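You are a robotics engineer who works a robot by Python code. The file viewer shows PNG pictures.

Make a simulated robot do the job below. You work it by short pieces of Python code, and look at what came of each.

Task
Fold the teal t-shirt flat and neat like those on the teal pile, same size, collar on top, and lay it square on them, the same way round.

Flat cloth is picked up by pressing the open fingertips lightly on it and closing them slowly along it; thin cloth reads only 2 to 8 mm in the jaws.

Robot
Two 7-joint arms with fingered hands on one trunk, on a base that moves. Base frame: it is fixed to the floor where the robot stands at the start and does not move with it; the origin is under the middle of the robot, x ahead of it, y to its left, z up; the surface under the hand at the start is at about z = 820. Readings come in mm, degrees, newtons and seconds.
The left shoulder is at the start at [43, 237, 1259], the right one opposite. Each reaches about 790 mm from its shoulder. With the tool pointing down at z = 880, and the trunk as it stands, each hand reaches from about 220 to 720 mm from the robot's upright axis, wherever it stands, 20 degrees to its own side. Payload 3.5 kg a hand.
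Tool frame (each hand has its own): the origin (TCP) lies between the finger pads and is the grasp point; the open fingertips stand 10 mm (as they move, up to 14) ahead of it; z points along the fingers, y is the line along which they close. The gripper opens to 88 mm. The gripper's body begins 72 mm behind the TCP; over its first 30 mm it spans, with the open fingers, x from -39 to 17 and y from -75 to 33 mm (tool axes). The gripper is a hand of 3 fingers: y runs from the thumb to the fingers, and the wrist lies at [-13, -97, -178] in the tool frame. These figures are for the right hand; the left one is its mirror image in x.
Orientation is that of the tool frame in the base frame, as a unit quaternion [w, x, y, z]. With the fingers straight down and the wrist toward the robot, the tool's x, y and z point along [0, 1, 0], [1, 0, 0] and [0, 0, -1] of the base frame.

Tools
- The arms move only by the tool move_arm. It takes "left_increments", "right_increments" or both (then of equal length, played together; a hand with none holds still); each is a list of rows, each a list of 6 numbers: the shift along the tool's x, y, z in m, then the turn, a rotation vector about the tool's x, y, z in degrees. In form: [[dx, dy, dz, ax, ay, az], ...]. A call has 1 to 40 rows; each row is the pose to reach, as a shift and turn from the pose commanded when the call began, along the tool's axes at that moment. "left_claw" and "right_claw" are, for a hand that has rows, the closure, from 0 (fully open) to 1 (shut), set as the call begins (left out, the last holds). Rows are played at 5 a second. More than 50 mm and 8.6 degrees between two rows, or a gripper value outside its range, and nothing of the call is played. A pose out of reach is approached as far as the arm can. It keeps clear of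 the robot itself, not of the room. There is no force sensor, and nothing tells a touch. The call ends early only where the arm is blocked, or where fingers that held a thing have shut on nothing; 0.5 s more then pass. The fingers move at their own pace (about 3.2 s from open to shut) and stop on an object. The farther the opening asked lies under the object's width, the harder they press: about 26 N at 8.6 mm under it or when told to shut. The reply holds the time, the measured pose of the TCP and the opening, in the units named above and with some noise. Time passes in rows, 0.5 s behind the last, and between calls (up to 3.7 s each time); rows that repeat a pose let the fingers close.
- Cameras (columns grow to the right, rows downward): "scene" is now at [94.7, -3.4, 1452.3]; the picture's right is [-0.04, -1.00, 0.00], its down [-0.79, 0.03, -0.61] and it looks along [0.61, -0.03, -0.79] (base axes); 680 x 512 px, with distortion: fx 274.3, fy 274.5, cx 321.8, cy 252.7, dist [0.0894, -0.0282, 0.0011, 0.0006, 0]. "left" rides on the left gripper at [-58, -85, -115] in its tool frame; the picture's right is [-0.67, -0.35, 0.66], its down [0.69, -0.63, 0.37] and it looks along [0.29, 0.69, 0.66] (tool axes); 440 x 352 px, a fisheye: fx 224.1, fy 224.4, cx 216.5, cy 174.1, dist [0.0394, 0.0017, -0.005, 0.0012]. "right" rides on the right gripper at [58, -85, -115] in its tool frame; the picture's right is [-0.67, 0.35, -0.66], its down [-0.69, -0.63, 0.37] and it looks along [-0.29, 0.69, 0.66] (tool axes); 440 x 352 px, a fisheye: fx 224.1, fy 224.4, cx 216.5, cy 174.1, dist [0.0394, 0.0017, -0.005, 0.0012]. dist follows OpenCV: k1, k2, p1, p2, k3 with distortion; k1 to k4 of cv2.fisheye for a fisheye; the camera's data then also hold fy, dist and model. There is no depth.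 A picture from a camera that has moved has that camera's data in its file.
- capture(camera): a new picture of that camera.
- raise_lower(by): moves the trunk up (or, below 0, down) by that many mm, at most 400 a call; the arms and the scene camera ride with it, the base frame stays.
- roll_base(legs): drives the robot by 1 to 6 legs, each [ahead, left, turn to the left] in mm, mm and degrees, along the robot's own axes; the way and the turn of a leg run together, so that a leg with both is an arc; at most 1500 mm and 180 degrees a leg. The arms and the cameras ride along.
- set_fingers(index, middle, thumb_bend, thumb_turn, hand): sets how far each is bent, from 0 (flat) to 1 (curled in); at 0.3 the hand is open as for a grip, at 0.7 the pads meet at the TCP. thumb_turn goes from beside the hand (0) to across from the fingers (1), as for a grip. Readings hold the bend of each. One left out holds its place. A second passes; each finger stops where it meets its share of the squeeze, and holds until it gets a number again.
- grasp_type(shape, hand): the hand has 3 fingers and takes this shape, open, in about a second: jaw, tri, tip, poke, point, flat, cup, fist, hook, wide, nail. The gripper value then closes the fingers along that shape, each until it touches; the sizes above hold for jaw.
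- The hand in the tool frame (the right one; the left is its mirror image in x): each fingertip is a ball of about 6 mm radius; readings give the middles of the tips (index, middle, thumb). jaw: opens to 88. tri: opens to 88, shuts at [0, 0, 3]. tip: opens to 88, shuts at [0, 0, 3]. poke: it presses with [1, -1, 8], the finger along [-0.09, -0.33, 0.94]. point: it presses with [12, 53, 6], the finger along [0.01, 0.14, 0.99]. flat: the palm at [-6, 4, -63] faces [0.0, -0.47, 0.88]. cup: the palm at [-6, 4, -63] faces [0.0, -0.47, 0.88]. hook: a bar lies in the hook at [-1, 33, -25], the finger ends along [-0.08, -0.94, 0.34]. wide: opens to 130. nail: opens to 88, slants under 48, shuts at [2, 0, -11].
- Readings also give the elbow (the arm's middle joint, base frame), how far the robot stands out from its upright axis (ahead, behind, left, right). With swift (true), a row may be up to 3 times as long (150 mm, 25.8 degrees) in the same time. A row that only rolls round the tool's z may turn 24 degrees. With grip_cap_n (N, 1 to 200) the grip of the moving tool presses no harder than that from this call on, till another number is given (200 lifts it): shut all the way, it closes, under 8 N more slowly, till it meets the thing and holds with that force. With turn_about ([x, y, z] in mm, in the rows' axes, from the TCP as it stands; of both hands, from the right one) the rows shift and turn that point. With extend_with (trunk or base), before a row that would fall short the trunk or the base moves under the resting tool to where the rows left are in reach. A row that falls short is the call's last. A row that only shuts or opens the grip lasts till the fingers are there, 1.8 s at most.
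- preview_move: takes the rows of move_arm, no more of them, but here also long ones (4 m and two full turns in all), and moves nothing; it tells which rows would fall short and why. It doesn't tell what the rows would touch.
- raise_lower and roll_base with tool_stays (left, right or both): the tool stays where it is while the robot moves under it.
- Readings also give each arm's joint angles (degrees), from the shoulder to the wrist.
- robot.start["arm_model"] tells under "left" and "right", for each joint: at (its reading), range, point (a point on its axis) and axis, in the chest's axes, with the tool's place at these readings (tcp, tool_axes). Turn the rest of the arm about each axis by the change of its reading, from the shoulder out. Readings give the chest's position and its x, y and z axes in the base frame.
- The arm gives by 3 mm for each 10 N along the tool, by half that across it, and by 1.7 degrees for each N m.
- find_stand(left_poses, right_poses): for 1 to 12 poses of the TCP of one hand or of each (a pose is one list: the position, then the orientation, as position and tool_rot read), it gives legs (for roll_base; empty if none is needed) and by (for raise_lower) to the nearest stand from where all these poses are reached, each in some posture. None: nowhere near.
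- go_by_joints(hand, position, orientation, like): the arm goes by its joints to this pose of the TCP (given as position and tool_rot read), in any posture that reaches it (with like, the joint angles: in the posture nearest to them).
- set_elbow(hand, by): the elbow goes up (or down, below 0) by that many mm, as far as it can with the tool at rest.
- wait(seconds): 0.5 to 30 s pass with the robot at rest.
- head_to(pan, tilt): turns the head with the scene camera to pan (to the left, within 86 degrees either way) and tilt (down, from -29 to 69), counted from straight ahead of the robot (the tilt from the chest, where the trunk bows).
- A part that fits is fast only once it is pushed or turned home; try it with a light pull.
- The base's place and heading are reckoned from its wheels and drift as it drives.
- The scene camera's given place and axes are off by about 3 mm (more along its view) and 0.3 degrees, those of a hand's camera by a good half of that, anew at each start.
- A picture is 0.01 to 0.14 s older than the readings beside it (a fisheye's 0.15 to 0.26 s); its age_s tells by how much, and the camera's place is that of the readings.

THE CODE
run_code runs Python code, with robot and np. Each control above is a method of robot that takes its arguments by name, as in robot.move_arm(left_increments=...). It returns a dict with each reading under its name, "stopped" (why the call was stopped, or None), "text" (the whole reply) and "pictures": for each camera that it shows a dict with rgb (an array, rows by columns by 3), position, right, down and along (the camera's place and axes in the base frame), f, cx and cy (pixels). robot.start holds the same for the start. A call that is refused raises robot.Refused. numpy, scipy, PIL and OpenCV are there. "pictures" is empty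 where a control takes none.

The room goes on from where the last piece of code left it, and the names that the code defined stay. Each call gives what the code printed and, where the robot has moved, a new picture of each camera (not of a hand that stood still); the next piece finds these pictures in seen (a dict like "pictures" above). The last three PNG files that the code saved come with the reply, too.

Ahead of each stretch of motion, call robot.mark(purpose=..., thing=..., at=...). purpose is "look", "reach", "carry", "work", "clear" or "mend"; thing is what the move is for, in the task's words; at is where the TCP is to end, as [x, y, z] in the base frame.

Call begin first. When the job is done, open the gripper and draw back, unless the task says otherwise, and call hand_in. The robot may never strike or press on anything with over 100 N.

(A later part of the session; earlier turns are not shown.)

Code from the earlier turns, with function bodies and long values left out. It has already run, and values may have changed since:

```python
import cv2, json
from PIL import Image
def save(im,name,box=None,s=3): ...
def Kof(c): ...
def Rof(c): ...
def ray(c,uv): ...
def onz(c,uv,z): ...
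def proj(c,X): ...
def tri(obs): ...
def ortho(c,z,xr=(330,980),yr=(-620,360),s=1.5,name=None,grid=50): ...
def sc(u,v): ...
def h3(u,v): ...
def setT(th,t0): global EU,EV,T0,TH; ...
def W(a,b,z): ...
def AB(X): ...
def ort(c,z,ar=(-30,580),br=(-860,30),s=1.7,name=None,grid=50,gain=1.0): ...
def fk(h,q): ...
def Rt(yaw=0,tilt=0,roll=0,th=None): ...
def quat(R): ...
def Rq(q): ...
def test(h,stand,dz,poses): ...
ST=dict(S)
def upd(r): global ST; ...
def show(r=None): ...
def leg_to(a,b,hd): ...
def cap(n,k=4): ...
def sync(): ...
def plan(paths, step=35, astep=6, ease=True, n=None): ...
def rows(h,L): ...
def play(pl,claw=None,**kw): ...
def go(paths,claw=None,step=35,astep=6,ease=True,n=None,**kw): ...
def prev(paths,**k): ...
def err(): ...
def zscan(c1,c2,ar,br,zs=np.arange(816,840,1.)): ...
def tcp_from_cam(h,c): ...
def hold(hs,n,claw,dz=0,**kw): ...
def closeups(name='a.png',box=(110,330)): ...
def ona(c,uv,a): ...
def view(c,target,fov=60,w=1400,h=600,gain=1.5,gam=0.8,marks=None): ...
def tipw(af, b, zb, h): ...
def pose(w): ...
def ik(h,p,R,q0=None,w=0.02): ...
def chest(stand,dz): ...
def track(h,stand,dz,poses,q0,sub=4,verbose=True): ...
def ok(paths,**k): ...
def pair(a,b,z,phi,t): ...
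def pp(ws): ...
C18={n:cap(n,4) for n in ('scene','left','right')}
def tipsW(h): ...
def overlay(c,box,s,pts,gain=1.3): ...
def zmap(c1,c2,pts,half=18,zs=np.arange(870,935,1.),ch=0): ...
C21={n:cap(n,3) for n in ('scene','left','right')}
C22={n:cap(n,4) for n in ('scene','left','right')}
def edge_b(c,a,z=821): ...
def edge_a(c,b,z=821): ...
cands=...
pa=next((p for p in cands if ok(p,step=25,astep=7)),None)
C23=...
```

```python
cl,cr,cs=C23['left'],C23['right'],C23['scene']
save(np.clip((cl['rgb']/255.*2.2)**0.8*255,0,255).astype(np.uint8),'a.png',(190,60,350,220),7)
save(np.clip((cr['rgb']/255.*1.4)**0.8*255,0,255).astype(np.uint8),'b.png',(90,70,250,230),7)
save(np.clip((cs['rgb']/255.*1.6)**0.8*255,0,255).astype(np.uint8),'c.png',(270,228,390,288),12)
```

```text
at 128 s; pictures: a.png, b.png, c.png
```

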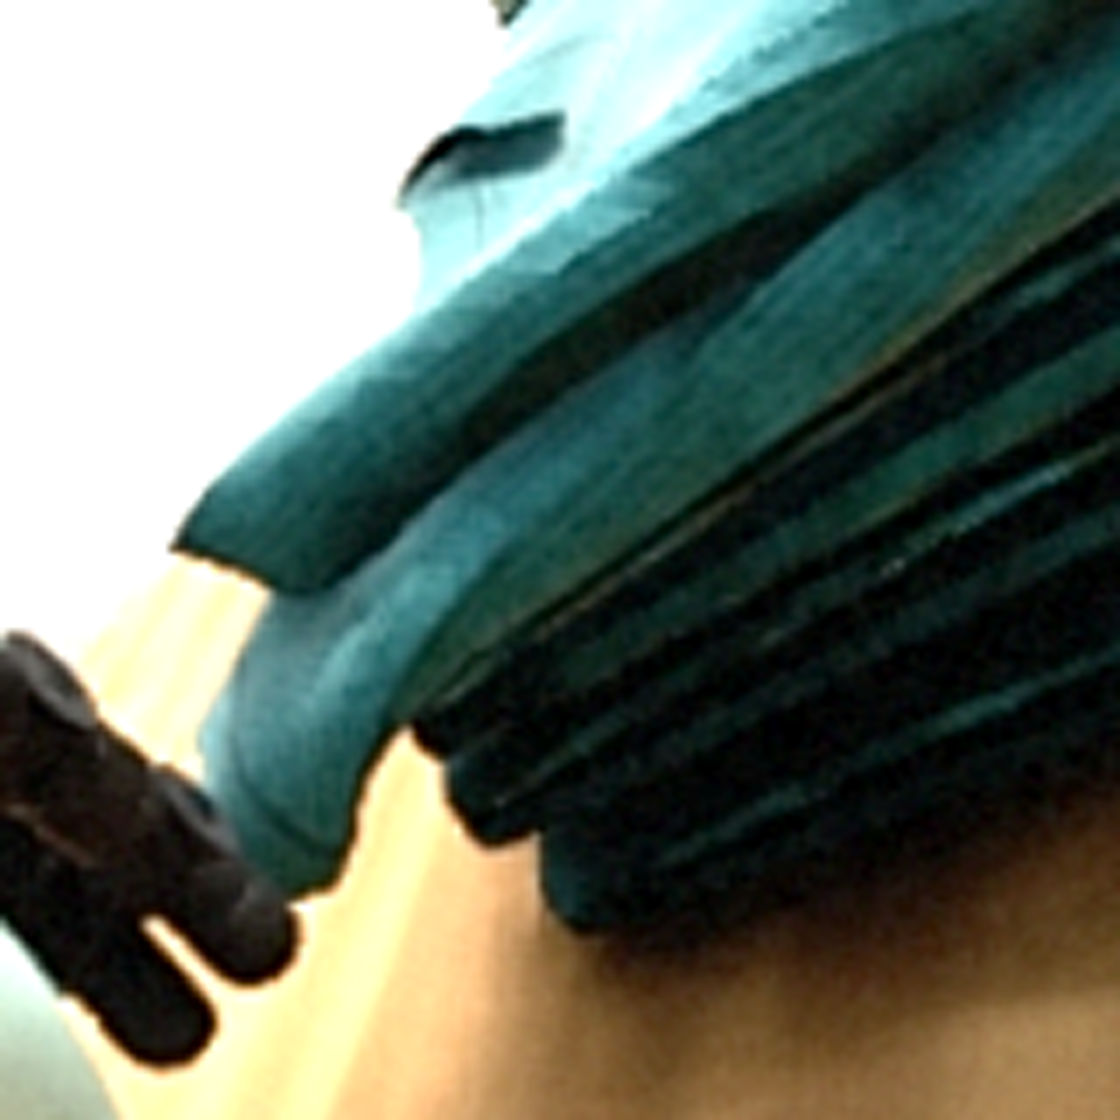

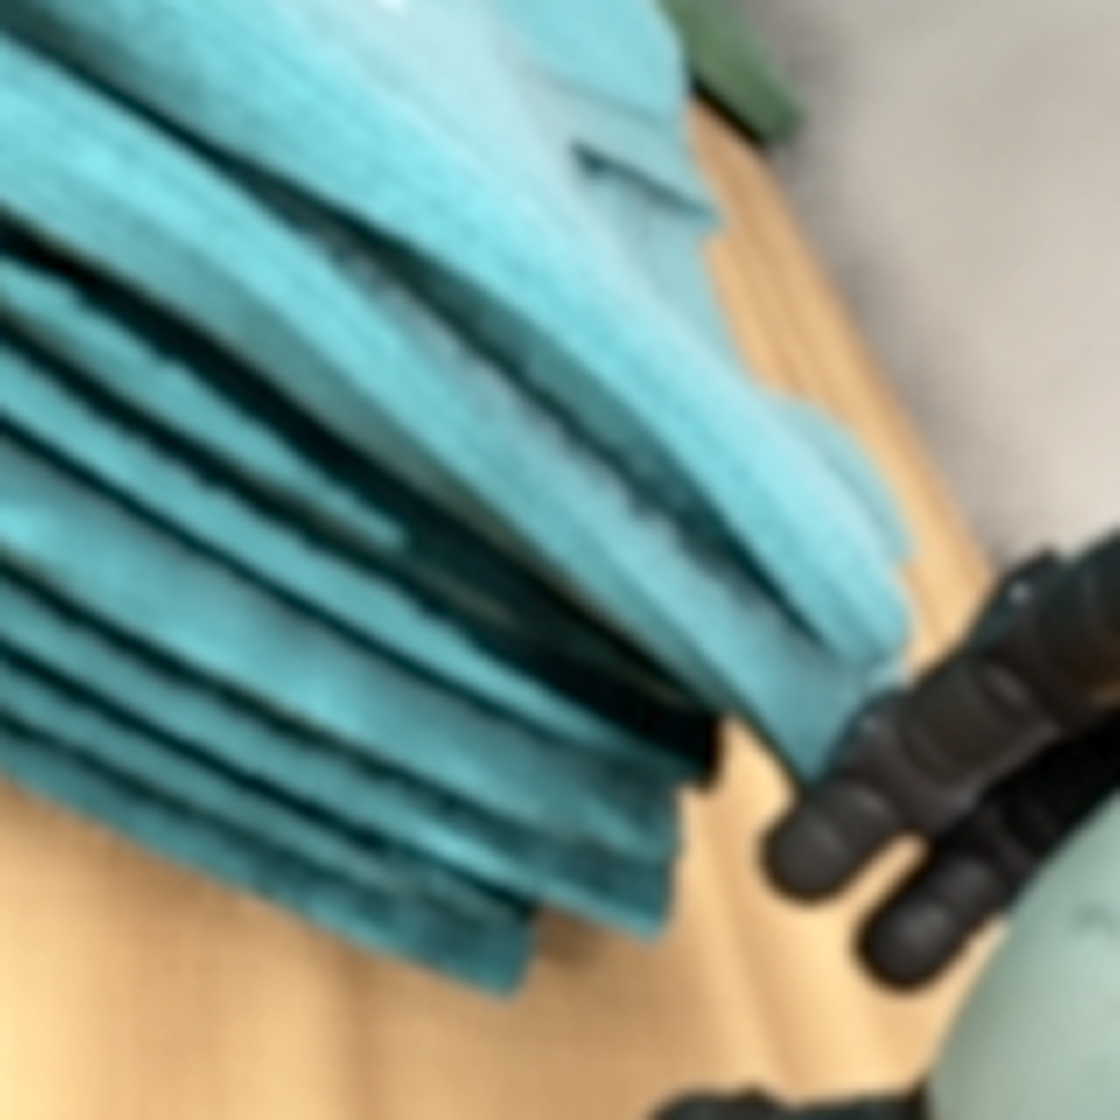

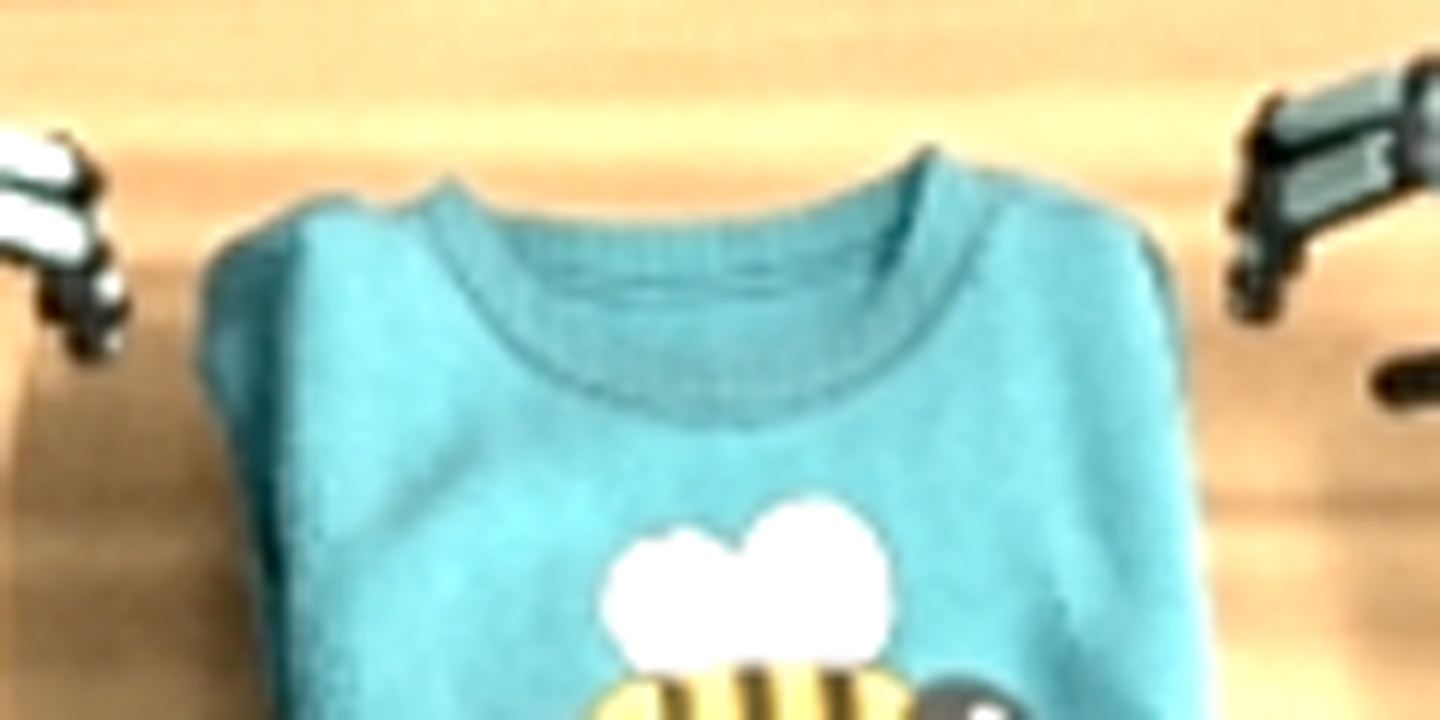

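```python
fl=lambda u,v:(190+(u+.5)/7-.5,60+(v+.5)/7-.5); fr=lambda u,v:(90+(u+.5)/7-.5,70+(v+.5)/7-.5); fs=lambda u,v:(270+(u+.5)/12-.5,228+(v+.5)/12-.5)
def onb(c,uv,b):
    d=ray(c,uv); p=np.array(c['position']); t=(b-AB(p)[1])/(d[:2]@EU); return np.round(AB(p+t*d),1)
for n,o in {'L shoulder':[(cl,fl(172,547)),(cs,fs(325,207))],'R neck':[(cl,fl(400,205)),(cs,fs(932,147)),(cr,fr(912,555))],'L neck':[(cr,fr(722,222)),(cs,fs(450,178))],
 'hem L low':[(cl,fl(325,890)),(cs,fs(200,370))],'hem L top':[(cl,fl(200,740)),(cs,fs(225,250))],'R shoulder':[(cr,fr(905,640)),(cs,fs(1100,215))]}.items():
    X,e=tri(o); print(n,np.round(AB(X),1),e)
for b in (-524,-530,-536): print('pile L corners',onb(cl,fl(415,735),b),onb(cl,fl(490,845),b),onb(cl,fl(580,930),b))
for b in (-703,-709,-715): print('pile R corners',onb(cr,fr(718,780),b),onb(cr,fr(660,935),b),onb(cr,fr(515,995),b))
for h in ('left','right'): print(h,[np.round(AB(t),1) for t in tipsW(h)])
```

```text
L shoulder [ 238.6 -538.7  911.4] [2.1, 2.1]
R neck [ 258.7 -671.6  899.7] [2.0, 2.7, 1.2]
L neck [ 257.9 -563.4  896.6] [1.9, 1.9]
hem L low [ 228.1 -507.   874.9] [1.8, 1.8]
hem L top [ 238.8 -516.5  896.9] [2.8, 2.8]
R shoulder [ 239.5 -704.5  899.9] [1.0, 1.0]
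pile L corners [ 218.2 -524.   878.5] [ 223.7 -524.   859.3] [ 224.4 -524.   840.9]
pile L corners [ 224.1 -530.   875. ] [ 229.9 -530.   854.9] [ 230.6 -530.   835.5]
pile L corners [ 230.1 -536.   871.4] [ 236.1 -536.   850.4] [ 236.8 -536.   830.1]
pile R corners [ 237.6 -703.   867.4] [ 254.2 -703.   839.2] [ 244.4 -703.   817.6]
pile R corners [ 231.7 -709.   871.1] [ 247.5 -709.   844.2] [ 238.2 -709.   823.4]
pile R corners [ 225.8 -715.   874.8] [ 240.9 -715.   849.1] [ 232.  -715.   829.3]
left [array([ 222.9, -487.7,  886.1]), array([ 234.4, -480.4,  884.9]), array([ 207.6, -458.5,  870.3])]
right [array([ 221.8, -740.6,  887.3]), array([ 234.2, -746.8,  887.9]), array([ 209.7, -771.2,  873.2])]
at 128 s; pictures: none, as the robot has not moved
```

```python
pa={'left':[(216,-481,872,-55,25),(216,-497,876,-56,25),(216,-508,883,-58,25),(216,-516,887,-60,25)],
    'right':[(215,-748,880,61,25),(215,-741,881,62,25),(215,-736,883,63,25),(215,-733,884,64,25)]}
if ok(pa,step=6):
    robot.mark(purpose='mend',thing='teal t-shirt',at=W(216,-516,887).tolist())
    r=go(pa,step=6); show(); err()
    C24={n:cap(n,4) for n in ('scene','left','right')}
    ort(C24['scene'],897,(-30,320),(-790,-460),3.2,name='a.png',gain=1.3)
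    Image.fromarray(np.hstack([view(C24['left'],(200,-540,885),70,800,700,gain=2.5),view(C24['right'],(200,-710,885),70,800,700)])).save('b.png')
```

```text
every row is in reach
stopped None t 130.4 base [61.4, -232.3, -13.7] chest [50.0, -229.0, 1250.6]
left [ 218.4 -515.6  886.5] open 22.4 bend [0.6, 0.6, 0.61, 1.0] q [53.6, 45.3, -75.4, 83.4, -62.6, 10.4, 121.5] tips [[-4.6, 17.1, 2.3], [9.0, 17.2, 3.7], [-0.3, -19.2, 2.9]]
right [ 217.1 -733.3  883. ] open 24.0 bend [0.6, 0.59, 0.59, 1.0] q [30.9, 39.0, -32.8, 76.7, 116.6, -51.5, -53.8] tips [[4.7, 17.3, 3.2], [-9.1, 18.3, 2.9], [-0.1, -18.1, 2.1]]
left meas-cmd (a,b,z) [ 2.4  0.4 -0.5] ang [ 0.   0.  -0.2]
right meas-cmd (a,b,z) [ 2.1 -0.3 -1. ] ang [-0.2  0.1  0.2]
at 130 s; pictures: scene, right, left, a.png, b.png
```

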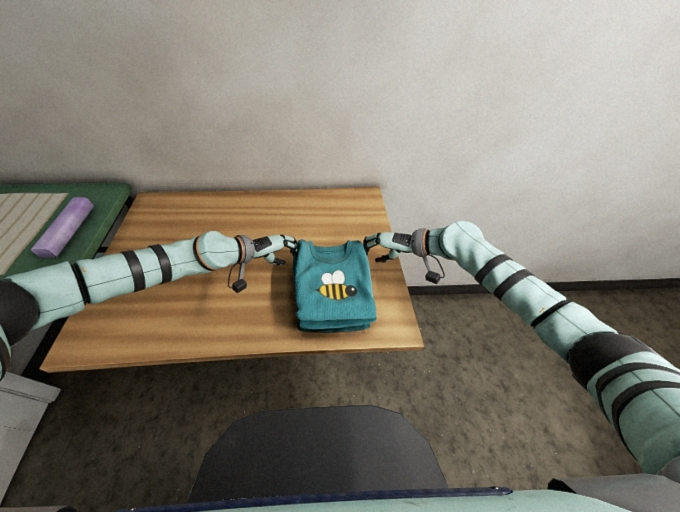

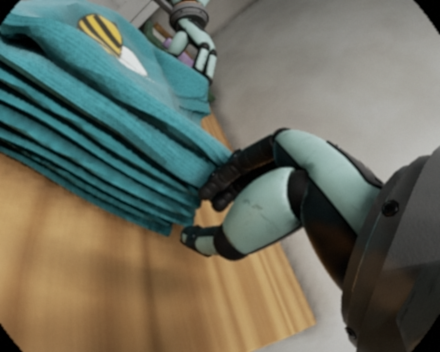

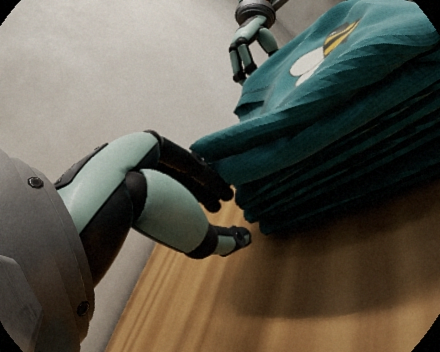

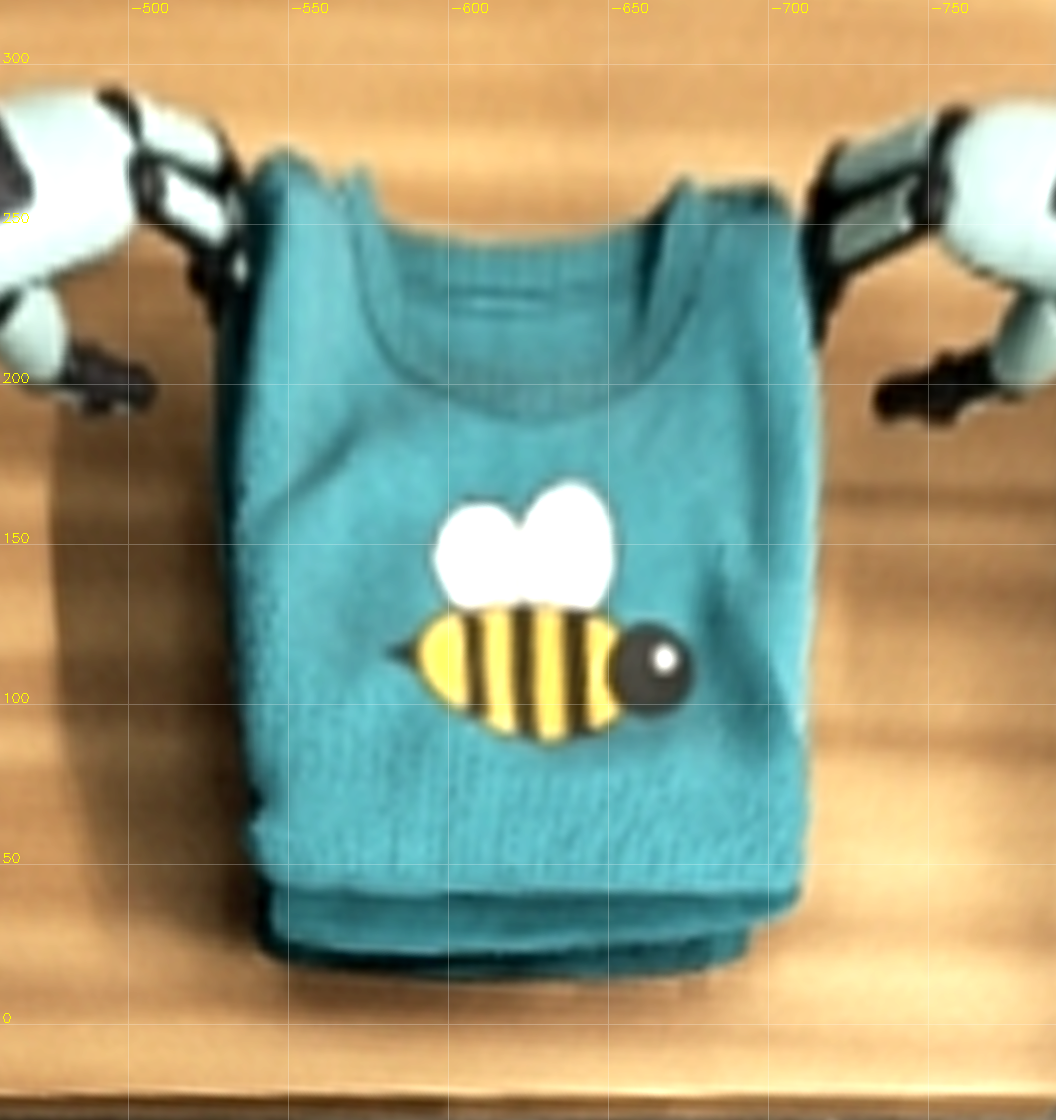

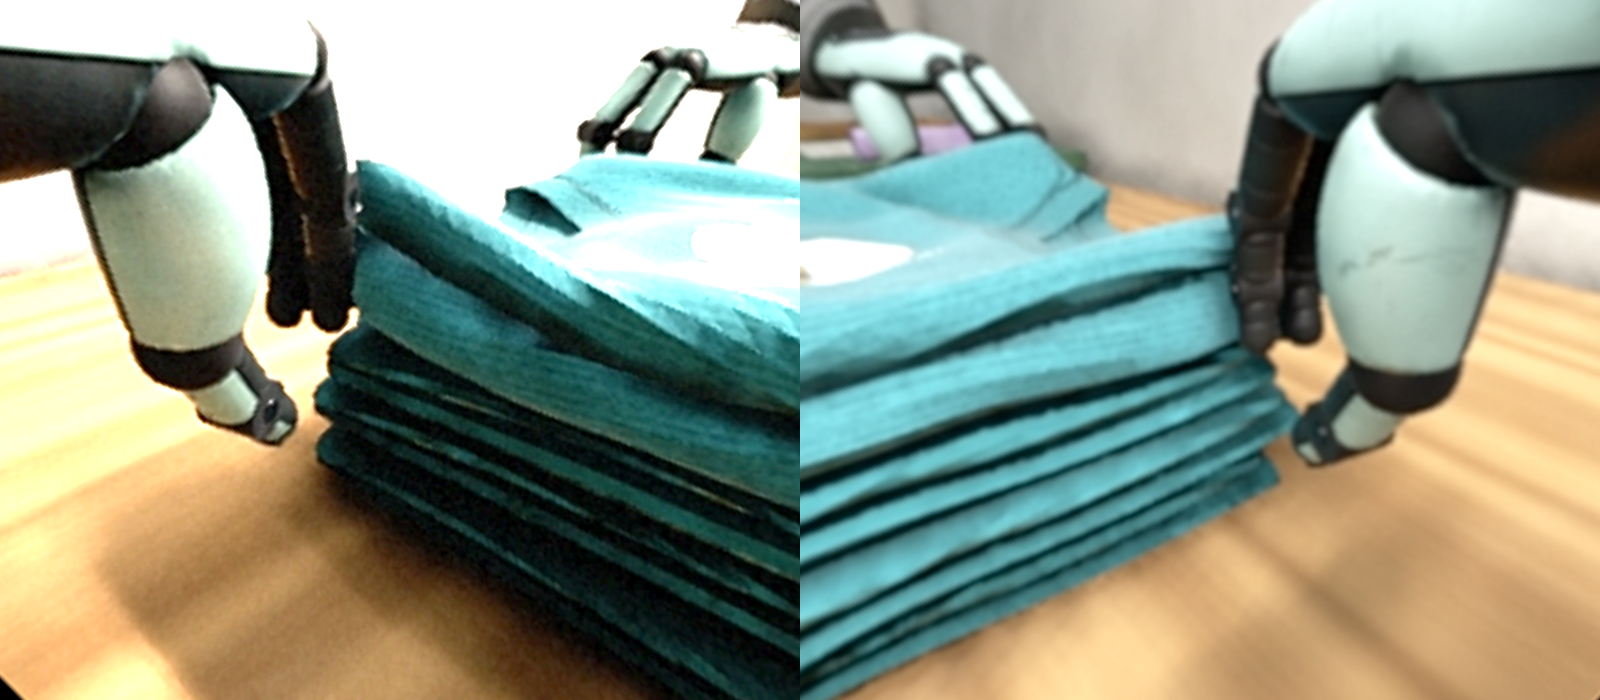

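```python
pa={'left':[(214,-498,888,-58,25),(210,-478,900,-56,22)],'right':[(213,-750,886,62,25),(210,-768,900,60,22)]}
if ok(pa,step=10):
    robot.mark(purpose='clear',thing='teal t-shirt',at=W(210,-478,900).tolist())
    r=go(pa,step=10); show(); err()
    C25={n:cap(n,4) for n in ('scene','left','right')}
    ort(C25['scene'],897,(-30,320),(-790,-460),3.2,name='a.png',gain=1.3)
    Image.fromarray(np.hstack([view(C25['left'],(190,-550,885),70,800,700,gain=2.5),view(C25['right'],(190,-700,885),70,800,700)])).save('b.png')
```

```text
every row is in reach
stopped None t 132.6 base [61.4, -232.3, -13.7] chest [50.0, -228.9, 1250.7]
left [ 211.7 -477.9  899.7] open 22.8 bend [0.6, 0.6, 0.61, 1.0] q [62.5, 53.4, -88.7, 90.7, -59.0, 1.5, 132.9] tips [[-4.6, 17.1, 2.3], [9.0, 17.2, 3.7], [-0.3, -19.2, 2.9]]
right [ 212.5 -768.   899.2] open 22.6 bend [0.59, 0.59, 0.59, 1.0] q [29.6, 45.8, -33.1, 83.0, 112.6, -49.0, -45.4] tips [[5.5, 17.9, 4.7], [-9.1, 18.3, 2.9], [-0.1, -18.1, 2.1]]
left meas-cmd (a,b,z) [ 1.7  0.1 -0.3] ang [ 0.1 -0.1 -0.1]
right meas-cmd (a,b,z) [ 2.5 -0.  -0.8] ang [-0.  -0.2  0.1]
at 133 s; pictures: scene, right, left, a.png, b.png
```

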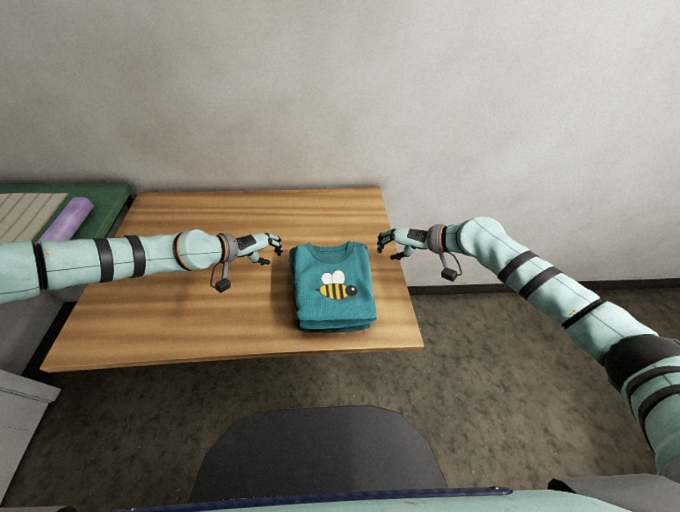

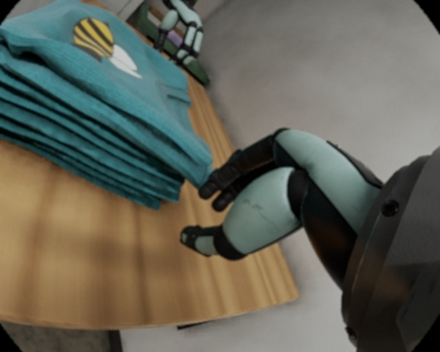

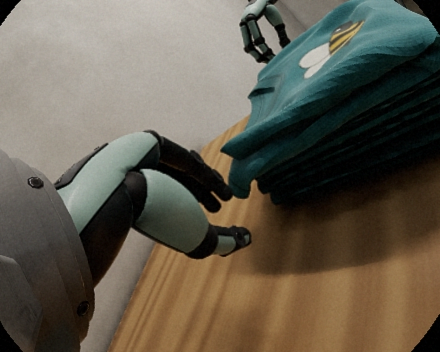

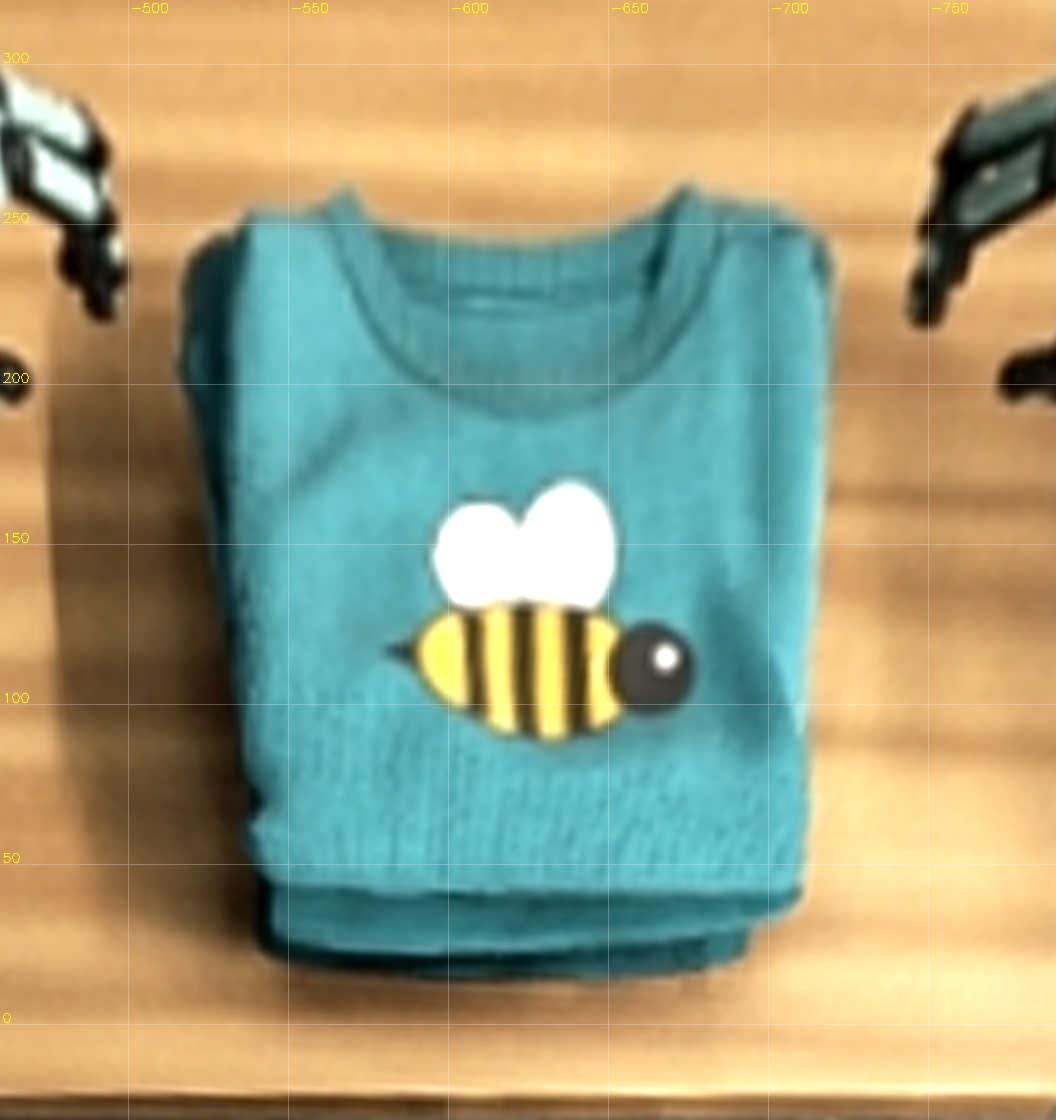

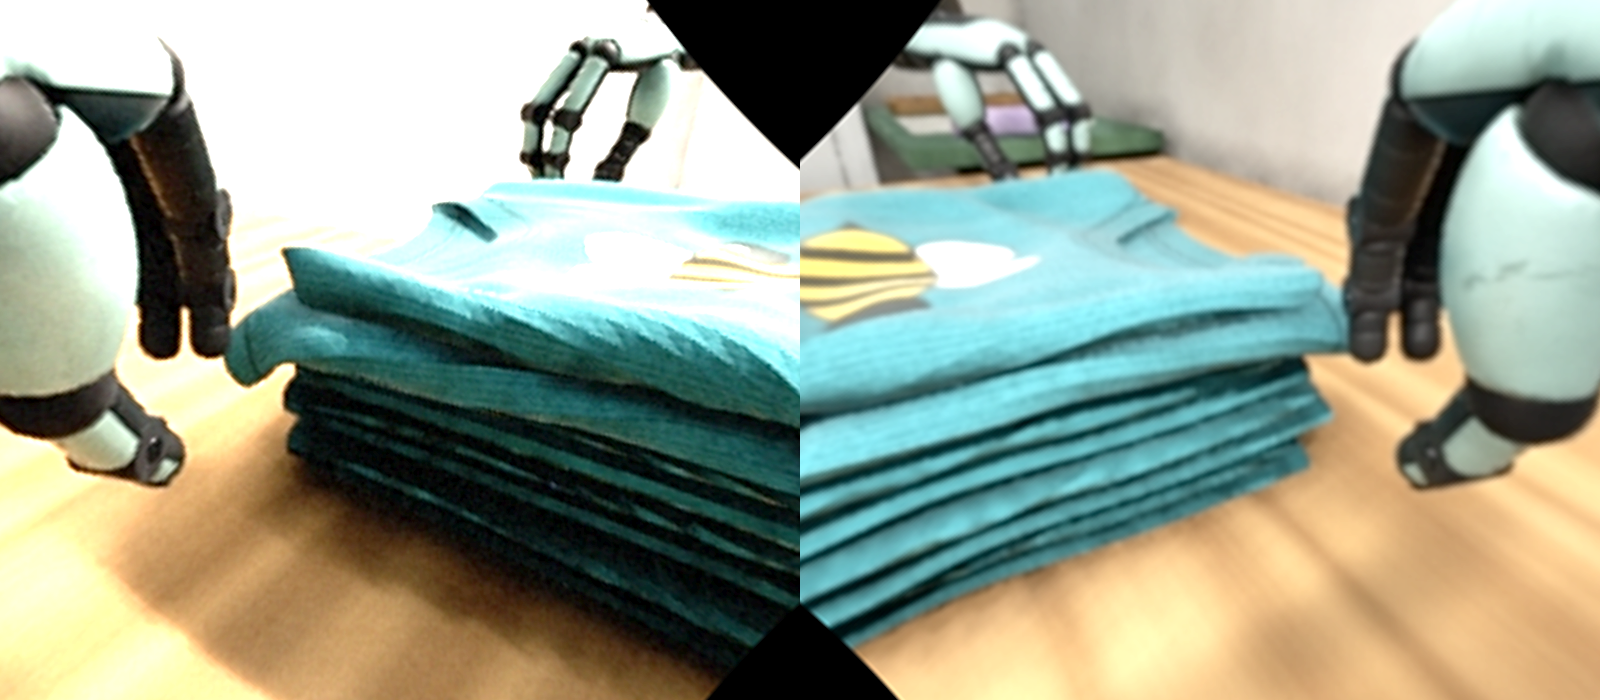

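```python
def intool(h,c,uv,x=0):
    R=Rq(ST[h+'_tool_rot']); p=R.T@(c['position']-np.array(ST[h+'_position'])); d=R.T@ray(c,uv); return np.round(p+d*(x-p[0])/d[0],1)
c=C25['right']
print('open 23',[intool('right',c,uv) for uv in [(186,238),(203,241),(229,243),(262,215)]])
print('open 62',[intool('right',c,uv) for uv in [(173,262),(198,260),(226,248),(262,215)]])
cl,cr,cs=C25['left'],C25['right'],C25['scene']
def lines(c,target,b,fov,gain):
    mk=[(a,b,z) for a in (180,200,220,240) for z in (880,890,900,910)]
    return view(c,target,fov,800,600,gain=gain,marks=mk)
Image.fromarray(np.vstack([np.hstack([lines(cl,(205,-528,890),-522,40,2.5),lines(cr,(205,-715,890),-718,40,1.4)])])).save('a.png')
```

```text
open 23 [array([ -0. , -17.9,  12.3]), array([  0. , -24.7, -10.9]), array([  0. , -30.7, -35.7]), array([  0. , -17.7, -52.8])]
open 62 [array([  0. , -37.6,  12.4]), array([  0. , -38.5, -15.1]), array([  0. , -33.6, -34.9]), array([  0. , -17.7, -52.8])]
at 133 s; pictures: a.png
```

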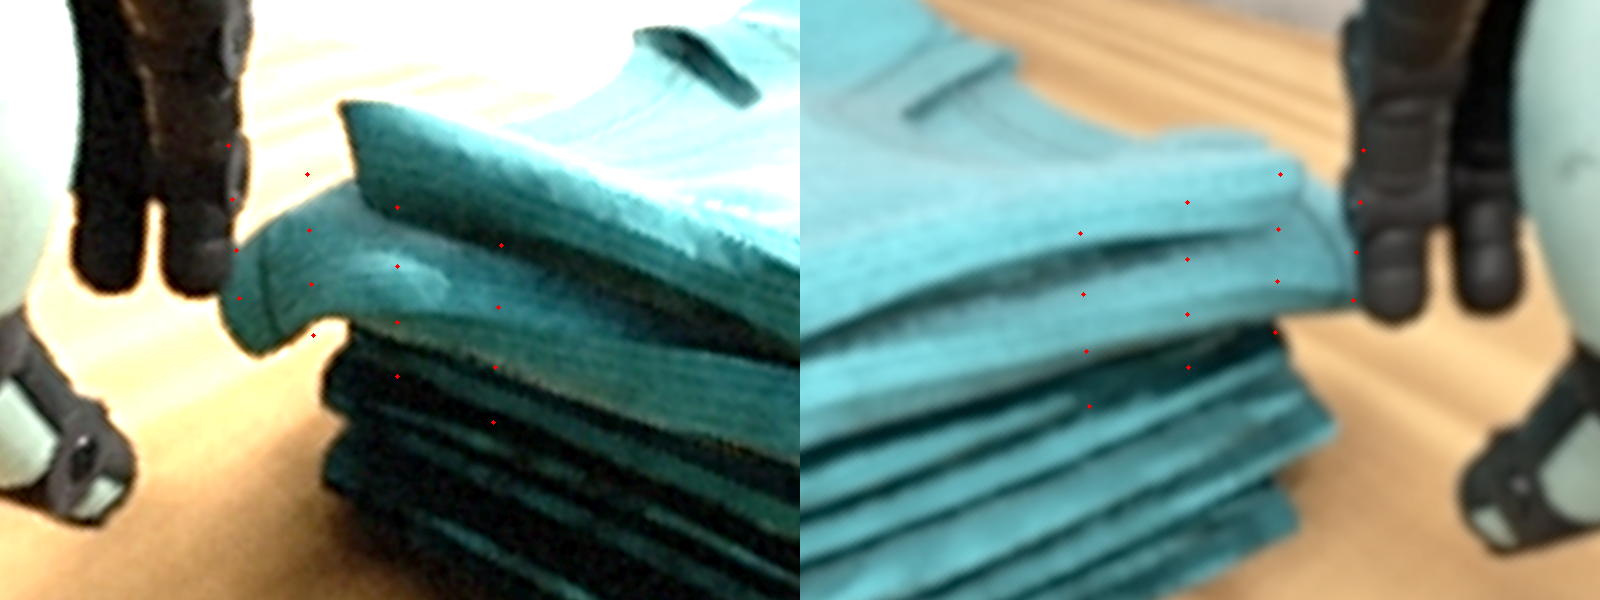

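```python
def thumbw(a,b,z,yaw,tilt,y=-28.5):
    p=W(a,b,z)-Rt(yaw,tilt)@np.array([0,y,2.3]); return (*AB(p),yaw,tilt)
found=None
for yl,yr,t in [(-70,70,55),(-60,60,55),(-70,70,45),(-55,55,48),(-45,45,50)]:
    app={'left':[thumbw(206,-468,893,(-56+yl)/2,(22+t)/2),thumbw(211,-496,898,yl,t)],'right':[thumbw(206,-776,893,(60+yr)/2,(22+t)/2),thumbw(211,-742,898.5,yr,t)]}
    push={'left':[thumbw(211,-550,898,yl,t)],'right':[thumbw(211,-698,898.5,yr,t)]}
    print(yl,t,np.round(app['left'][0]))
    if ok({h:app[h]+push[h] for h in app},step=15,astep=6): found=(yl,yr,t); break
print(found)
```

```text
-70 55 [ 215. -487.  913.  -63.   38.]
every row is in reach
(-70, 70, 55)
at 133 s; pictures: scene
```

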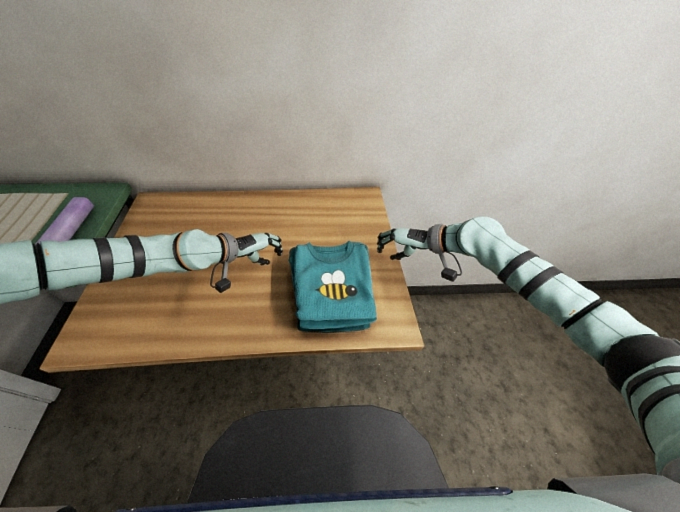

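```python
robot.mark(purpose='mend',thing='teal t-shirt',at=W(*push['left'][0][:3]).tolist())
r=go(app,step=15,astep=6,claw=0.49); show(); err()
for h in ('left','right'): print(h,[np.round(AB(t),1) for t in tipsW(h)])
C26={n:cap(n,4) for n in ('scene','left','right')}
Image.fromarray(np.hstack([view(C26['left'],(205,-525,895),60,800,700,gain=2.5),view(C26['right'],(205,-715,895),60,800,700)])).save('b.png')
```

```text
stopped None t 135.2 base [61.4, -232.3, -13.7] chest [49.9, -228.7, 1250.5]
left [ 217.5 -509.4  921.6] open 44.2 bend [0.5, 0.5, 0.49, 1.0] q [31.3, 29.3, -34.6, 66.1, -50.1, 55.5, 57.2] tips [[-4.9, 28.5, 2.6], [9.3, 28.5, 3.2], [0.7, -29.5, 2.8]]
right [ 218.1 -728.4  922.2] open 44.3 bend [0.49, 0.49, 0.5, 1.0] q [27.1, 24.5, -10.2, 60.1, 146.2, -79.2, -77.0] tips [[5.0, 27.7, 4.1], [-9.5, 28.9, 3.4], [0.0, -29.2, 2.8]]
left meas-cmd (a,b,z) [ 1.6  0.2 -1.1] ang [ 0.2  0.  -0.1]
right meas-cmd (a,b,z) [ 2.1 -0.  -1. ] ang [ 0.1 -0.2  0.2]
left [array([ 219.3, -528.5,  943.4]), array([ 232.8, -524.1,  943. ]), array([ 213.1, -495.3,  895.9])]
right [array([ 220.1, -708.6,  942.5]), array([ 233.7, -713.5,  943.9]), array([ 213. , -742. ,  896.7])]
at 135 s; pictures: scene, right, left, b.png
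```

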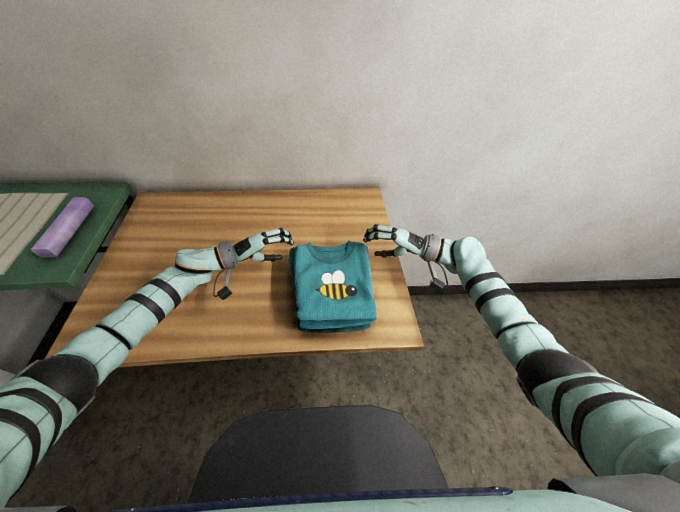

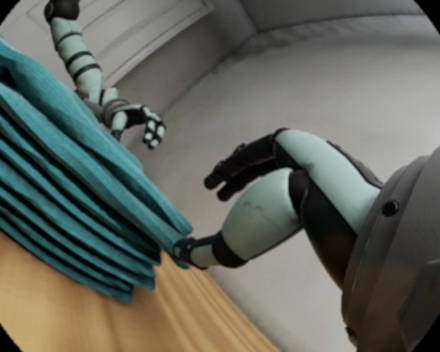

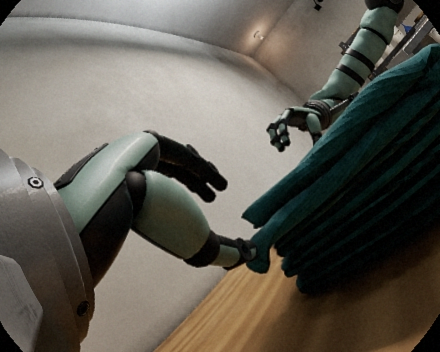

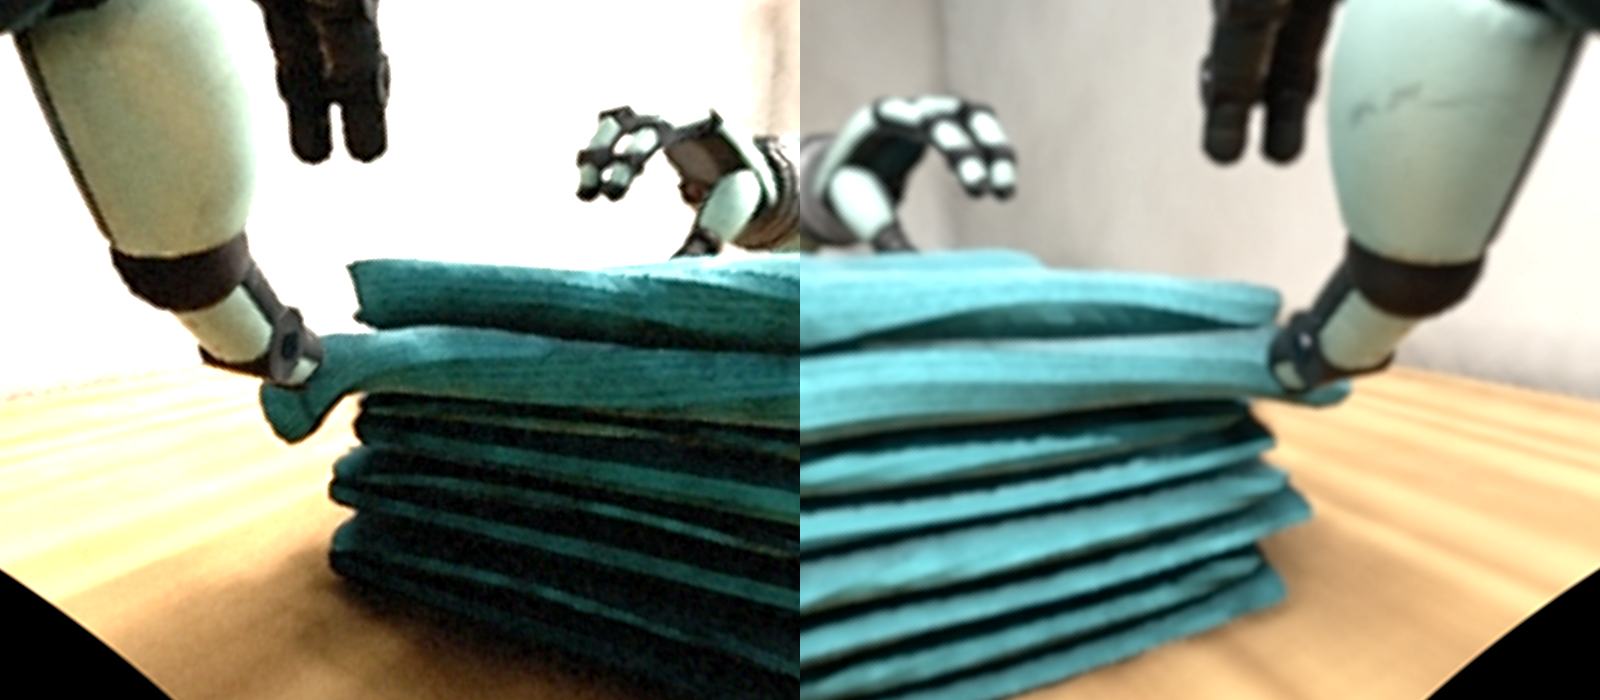

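```python
push={'left':[thumbw(210,-512,900,-70,55),thumbw(210,-550,900.5,-70,55)],'right':[thumbw(210,-730,899.5,70,55),thumbw(210,-698,899.5,70,55)]}
r=go(push,step=7); show(); err()
for h in ('left','right'): print(h,[np.round(AB(t),1) for t in tipsW(h)])
C27={n:cap(n,4) for n in ('scene','left','right')}
ort(C27['scene'],897,(-30,320),(-790,-460),3.2,name='a.png',gain=1.3)
Image.fromarray(np.hstack([view(C27['left'],(205,-545,895),70,800,700,gain=2.5),view(C27['right'],(205,-700,895),70,800,700)])).save('b.png')
```

```text
stopped None t 137.6 base [61.4, -232.3, -13.7] chest [49.8, -228.8, 1250.5]
left [ 216.9 -563.5  923.8] open 44.2 bend [0.5, 0.5, 0.49, 1.0] q [33.1, 24.3, -37.0, 66.6, -50.6, 48.7, 59.9] tips [[-4.9, 28.5, 2.6], [9.3, 28.5, 3.2], [0.7, -29.5, 2.8]]
right [ 217.4 -684.5  923.5] open 44.3 bend [0.49, 0.49, 0.5, 1.0] q [26.7, 20.8, -11.9, 63.8, 140.7, -73.0, -77.2] tips [[5.0, 27.7, 4.1], [-9.5, 28.9, 3.4], [0.0, -29.2, 2.8]]
left meas-cmd (a,b,z) [ 2.   0.1 -1.4] ang [ 0.2  0.  -0.1]
right meas-cmd (a,b,z) [ 2.4 -0.1 -0.7] ang [ 0.1 -0.2  0.2]
left [array([ 218.7, -582.6,  945.6]), array([ 232.2, -578.2,  945.2]), array([ 212.5, -549.5,  898.1])]
right [array([ 219.4, -664.6,  943.8]), array([ 233.1, -669.6,  945.2]), array([ 212.3, -698.1,  898. ])]
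at 138 s; pictures: scene, right, left, a.png, b.png
```

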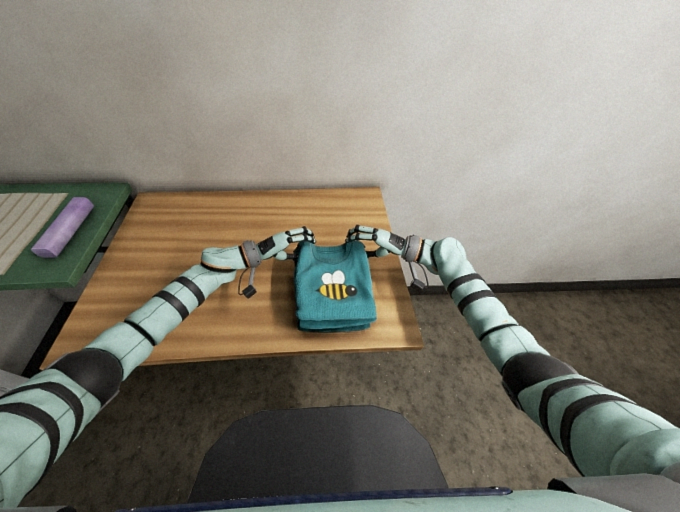

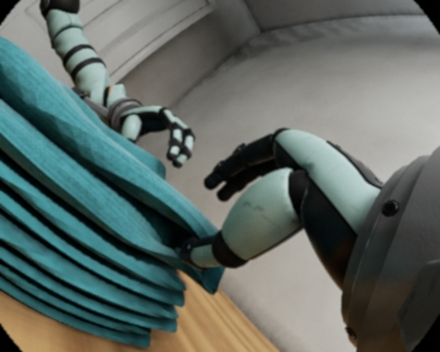

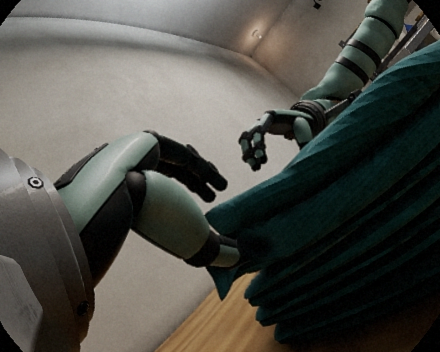

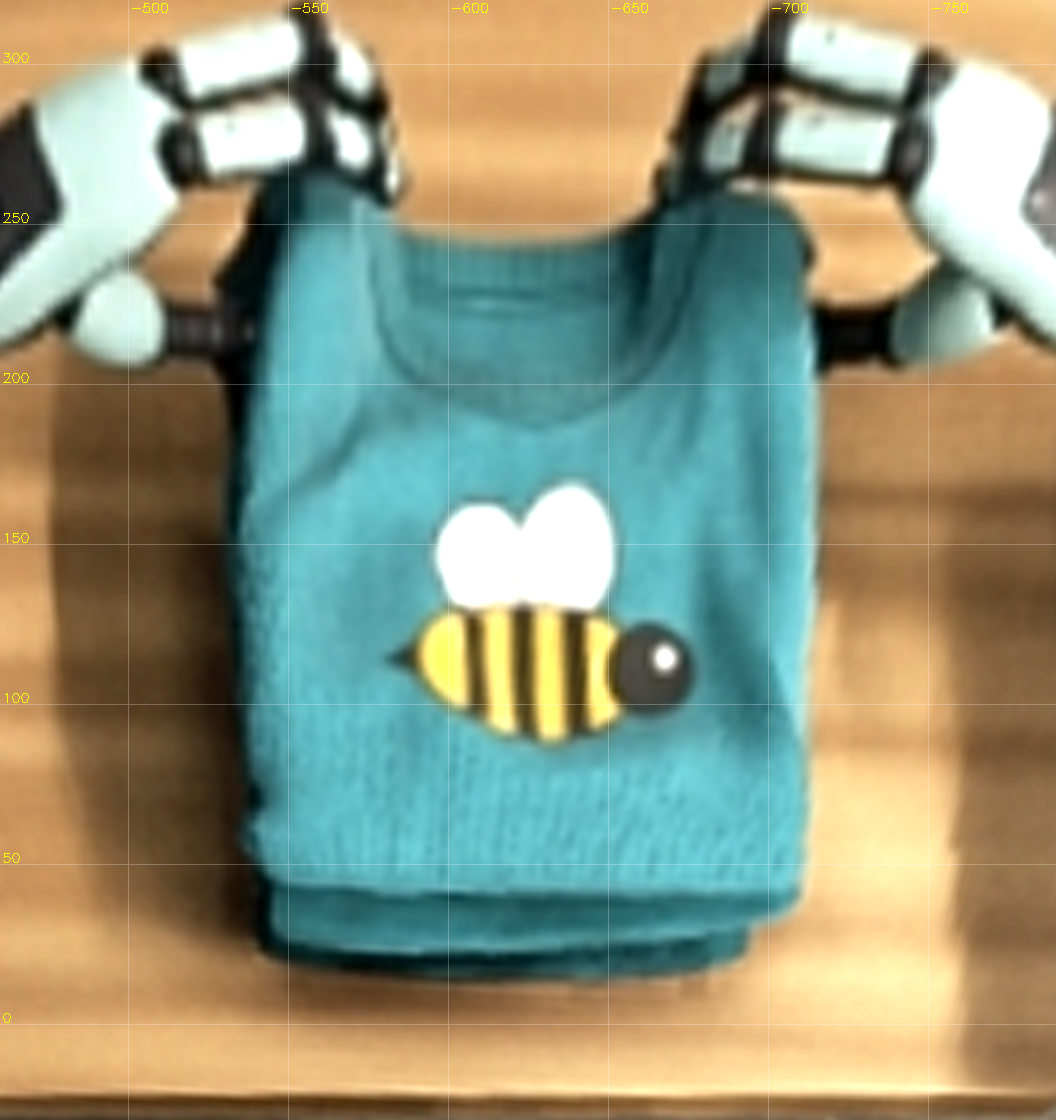

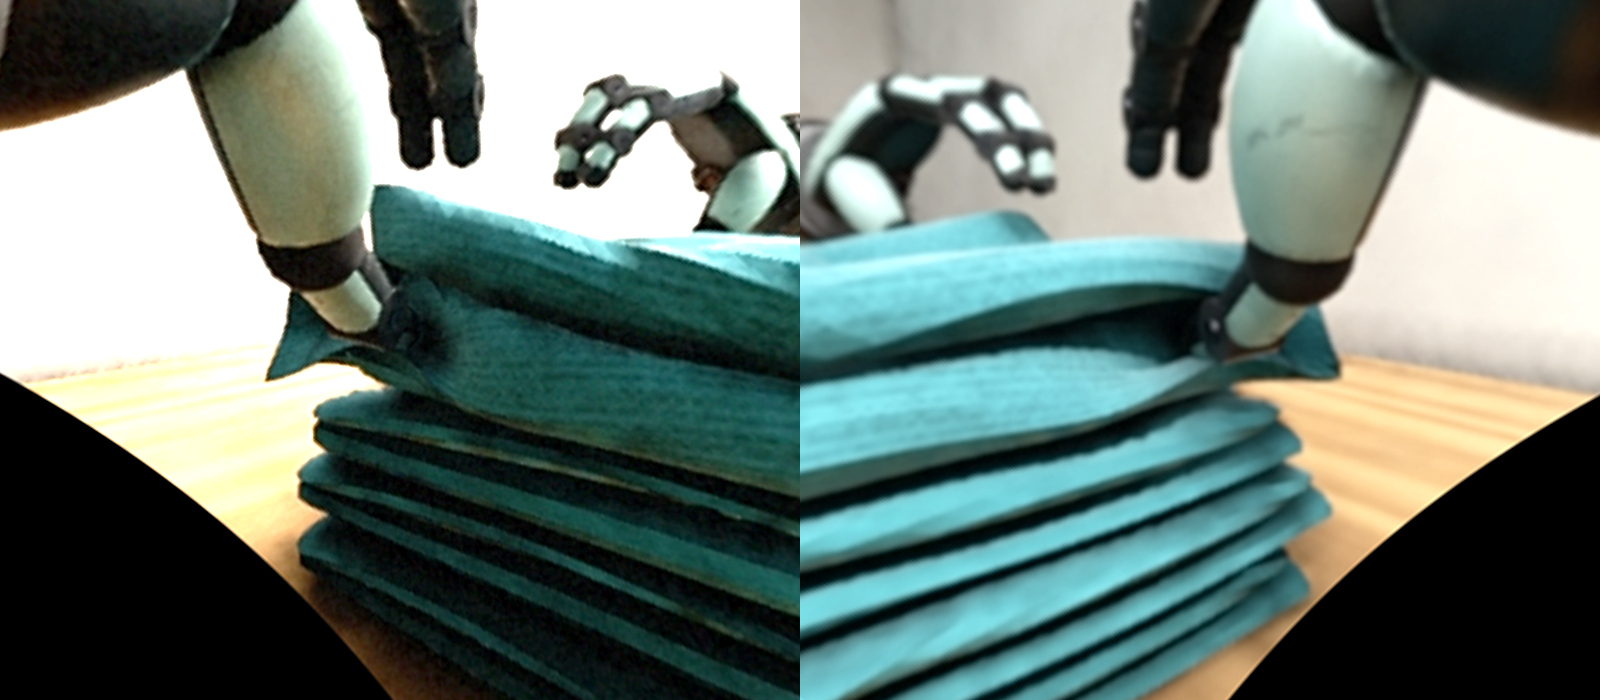

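```python
r=go({'left':[thumbw(209,-552,892,-70,55)],'right':[thumbw(209,-696,891.5,70,55)]},n=3); show(); err()
C28={n:cap(n,3) for n in ('left','right')}
Image.fromarray(np.hstack([view(C28['left'],(205,-545,895),70,800,700,gain=2.5),view(C28['right'],(205,-700,895),70,800,700)])).save('b.png')
```

```text
stopped None t 139.0 base [61.4, -232.3, -13.7] chest [49.0, -228.7, 1250.5]
left [ 215.6 -565.4  916.5] open 43.4 bend [0.5, 0.5, 0.5, 1.0] q [33.1, 23.4, -37.0, 65.0, -50.5, 49.5, 58.3] tips [[-4.9, 28.5, 2.6], [9.3, 28.5, 3.2], [0.7, -27.5, 1.6]]
right [ 216.4 -683.4  916.2] open 43.1 bend [0.49, 0.49, 0.51, 1.0] q [26.9, 20.1, -11.7, 62.1, 140.9, -73.8, -78.4] tips [[5.0, 27.7, 4.1], [-9.5, 28.9, 3.4], [0.6, -25.5, 2.0]]
left meas-cmd (a,b,z) [ 1.7  0.2 -0.2] ang [ 0.3  0.1 -0. ]
right meas-cmd (a,b,z) [ 2.5 -1.   0. ] ang [ 0.2 -0.1  0.1]
at 139 s; pictures: scene, right, left, b.png
```

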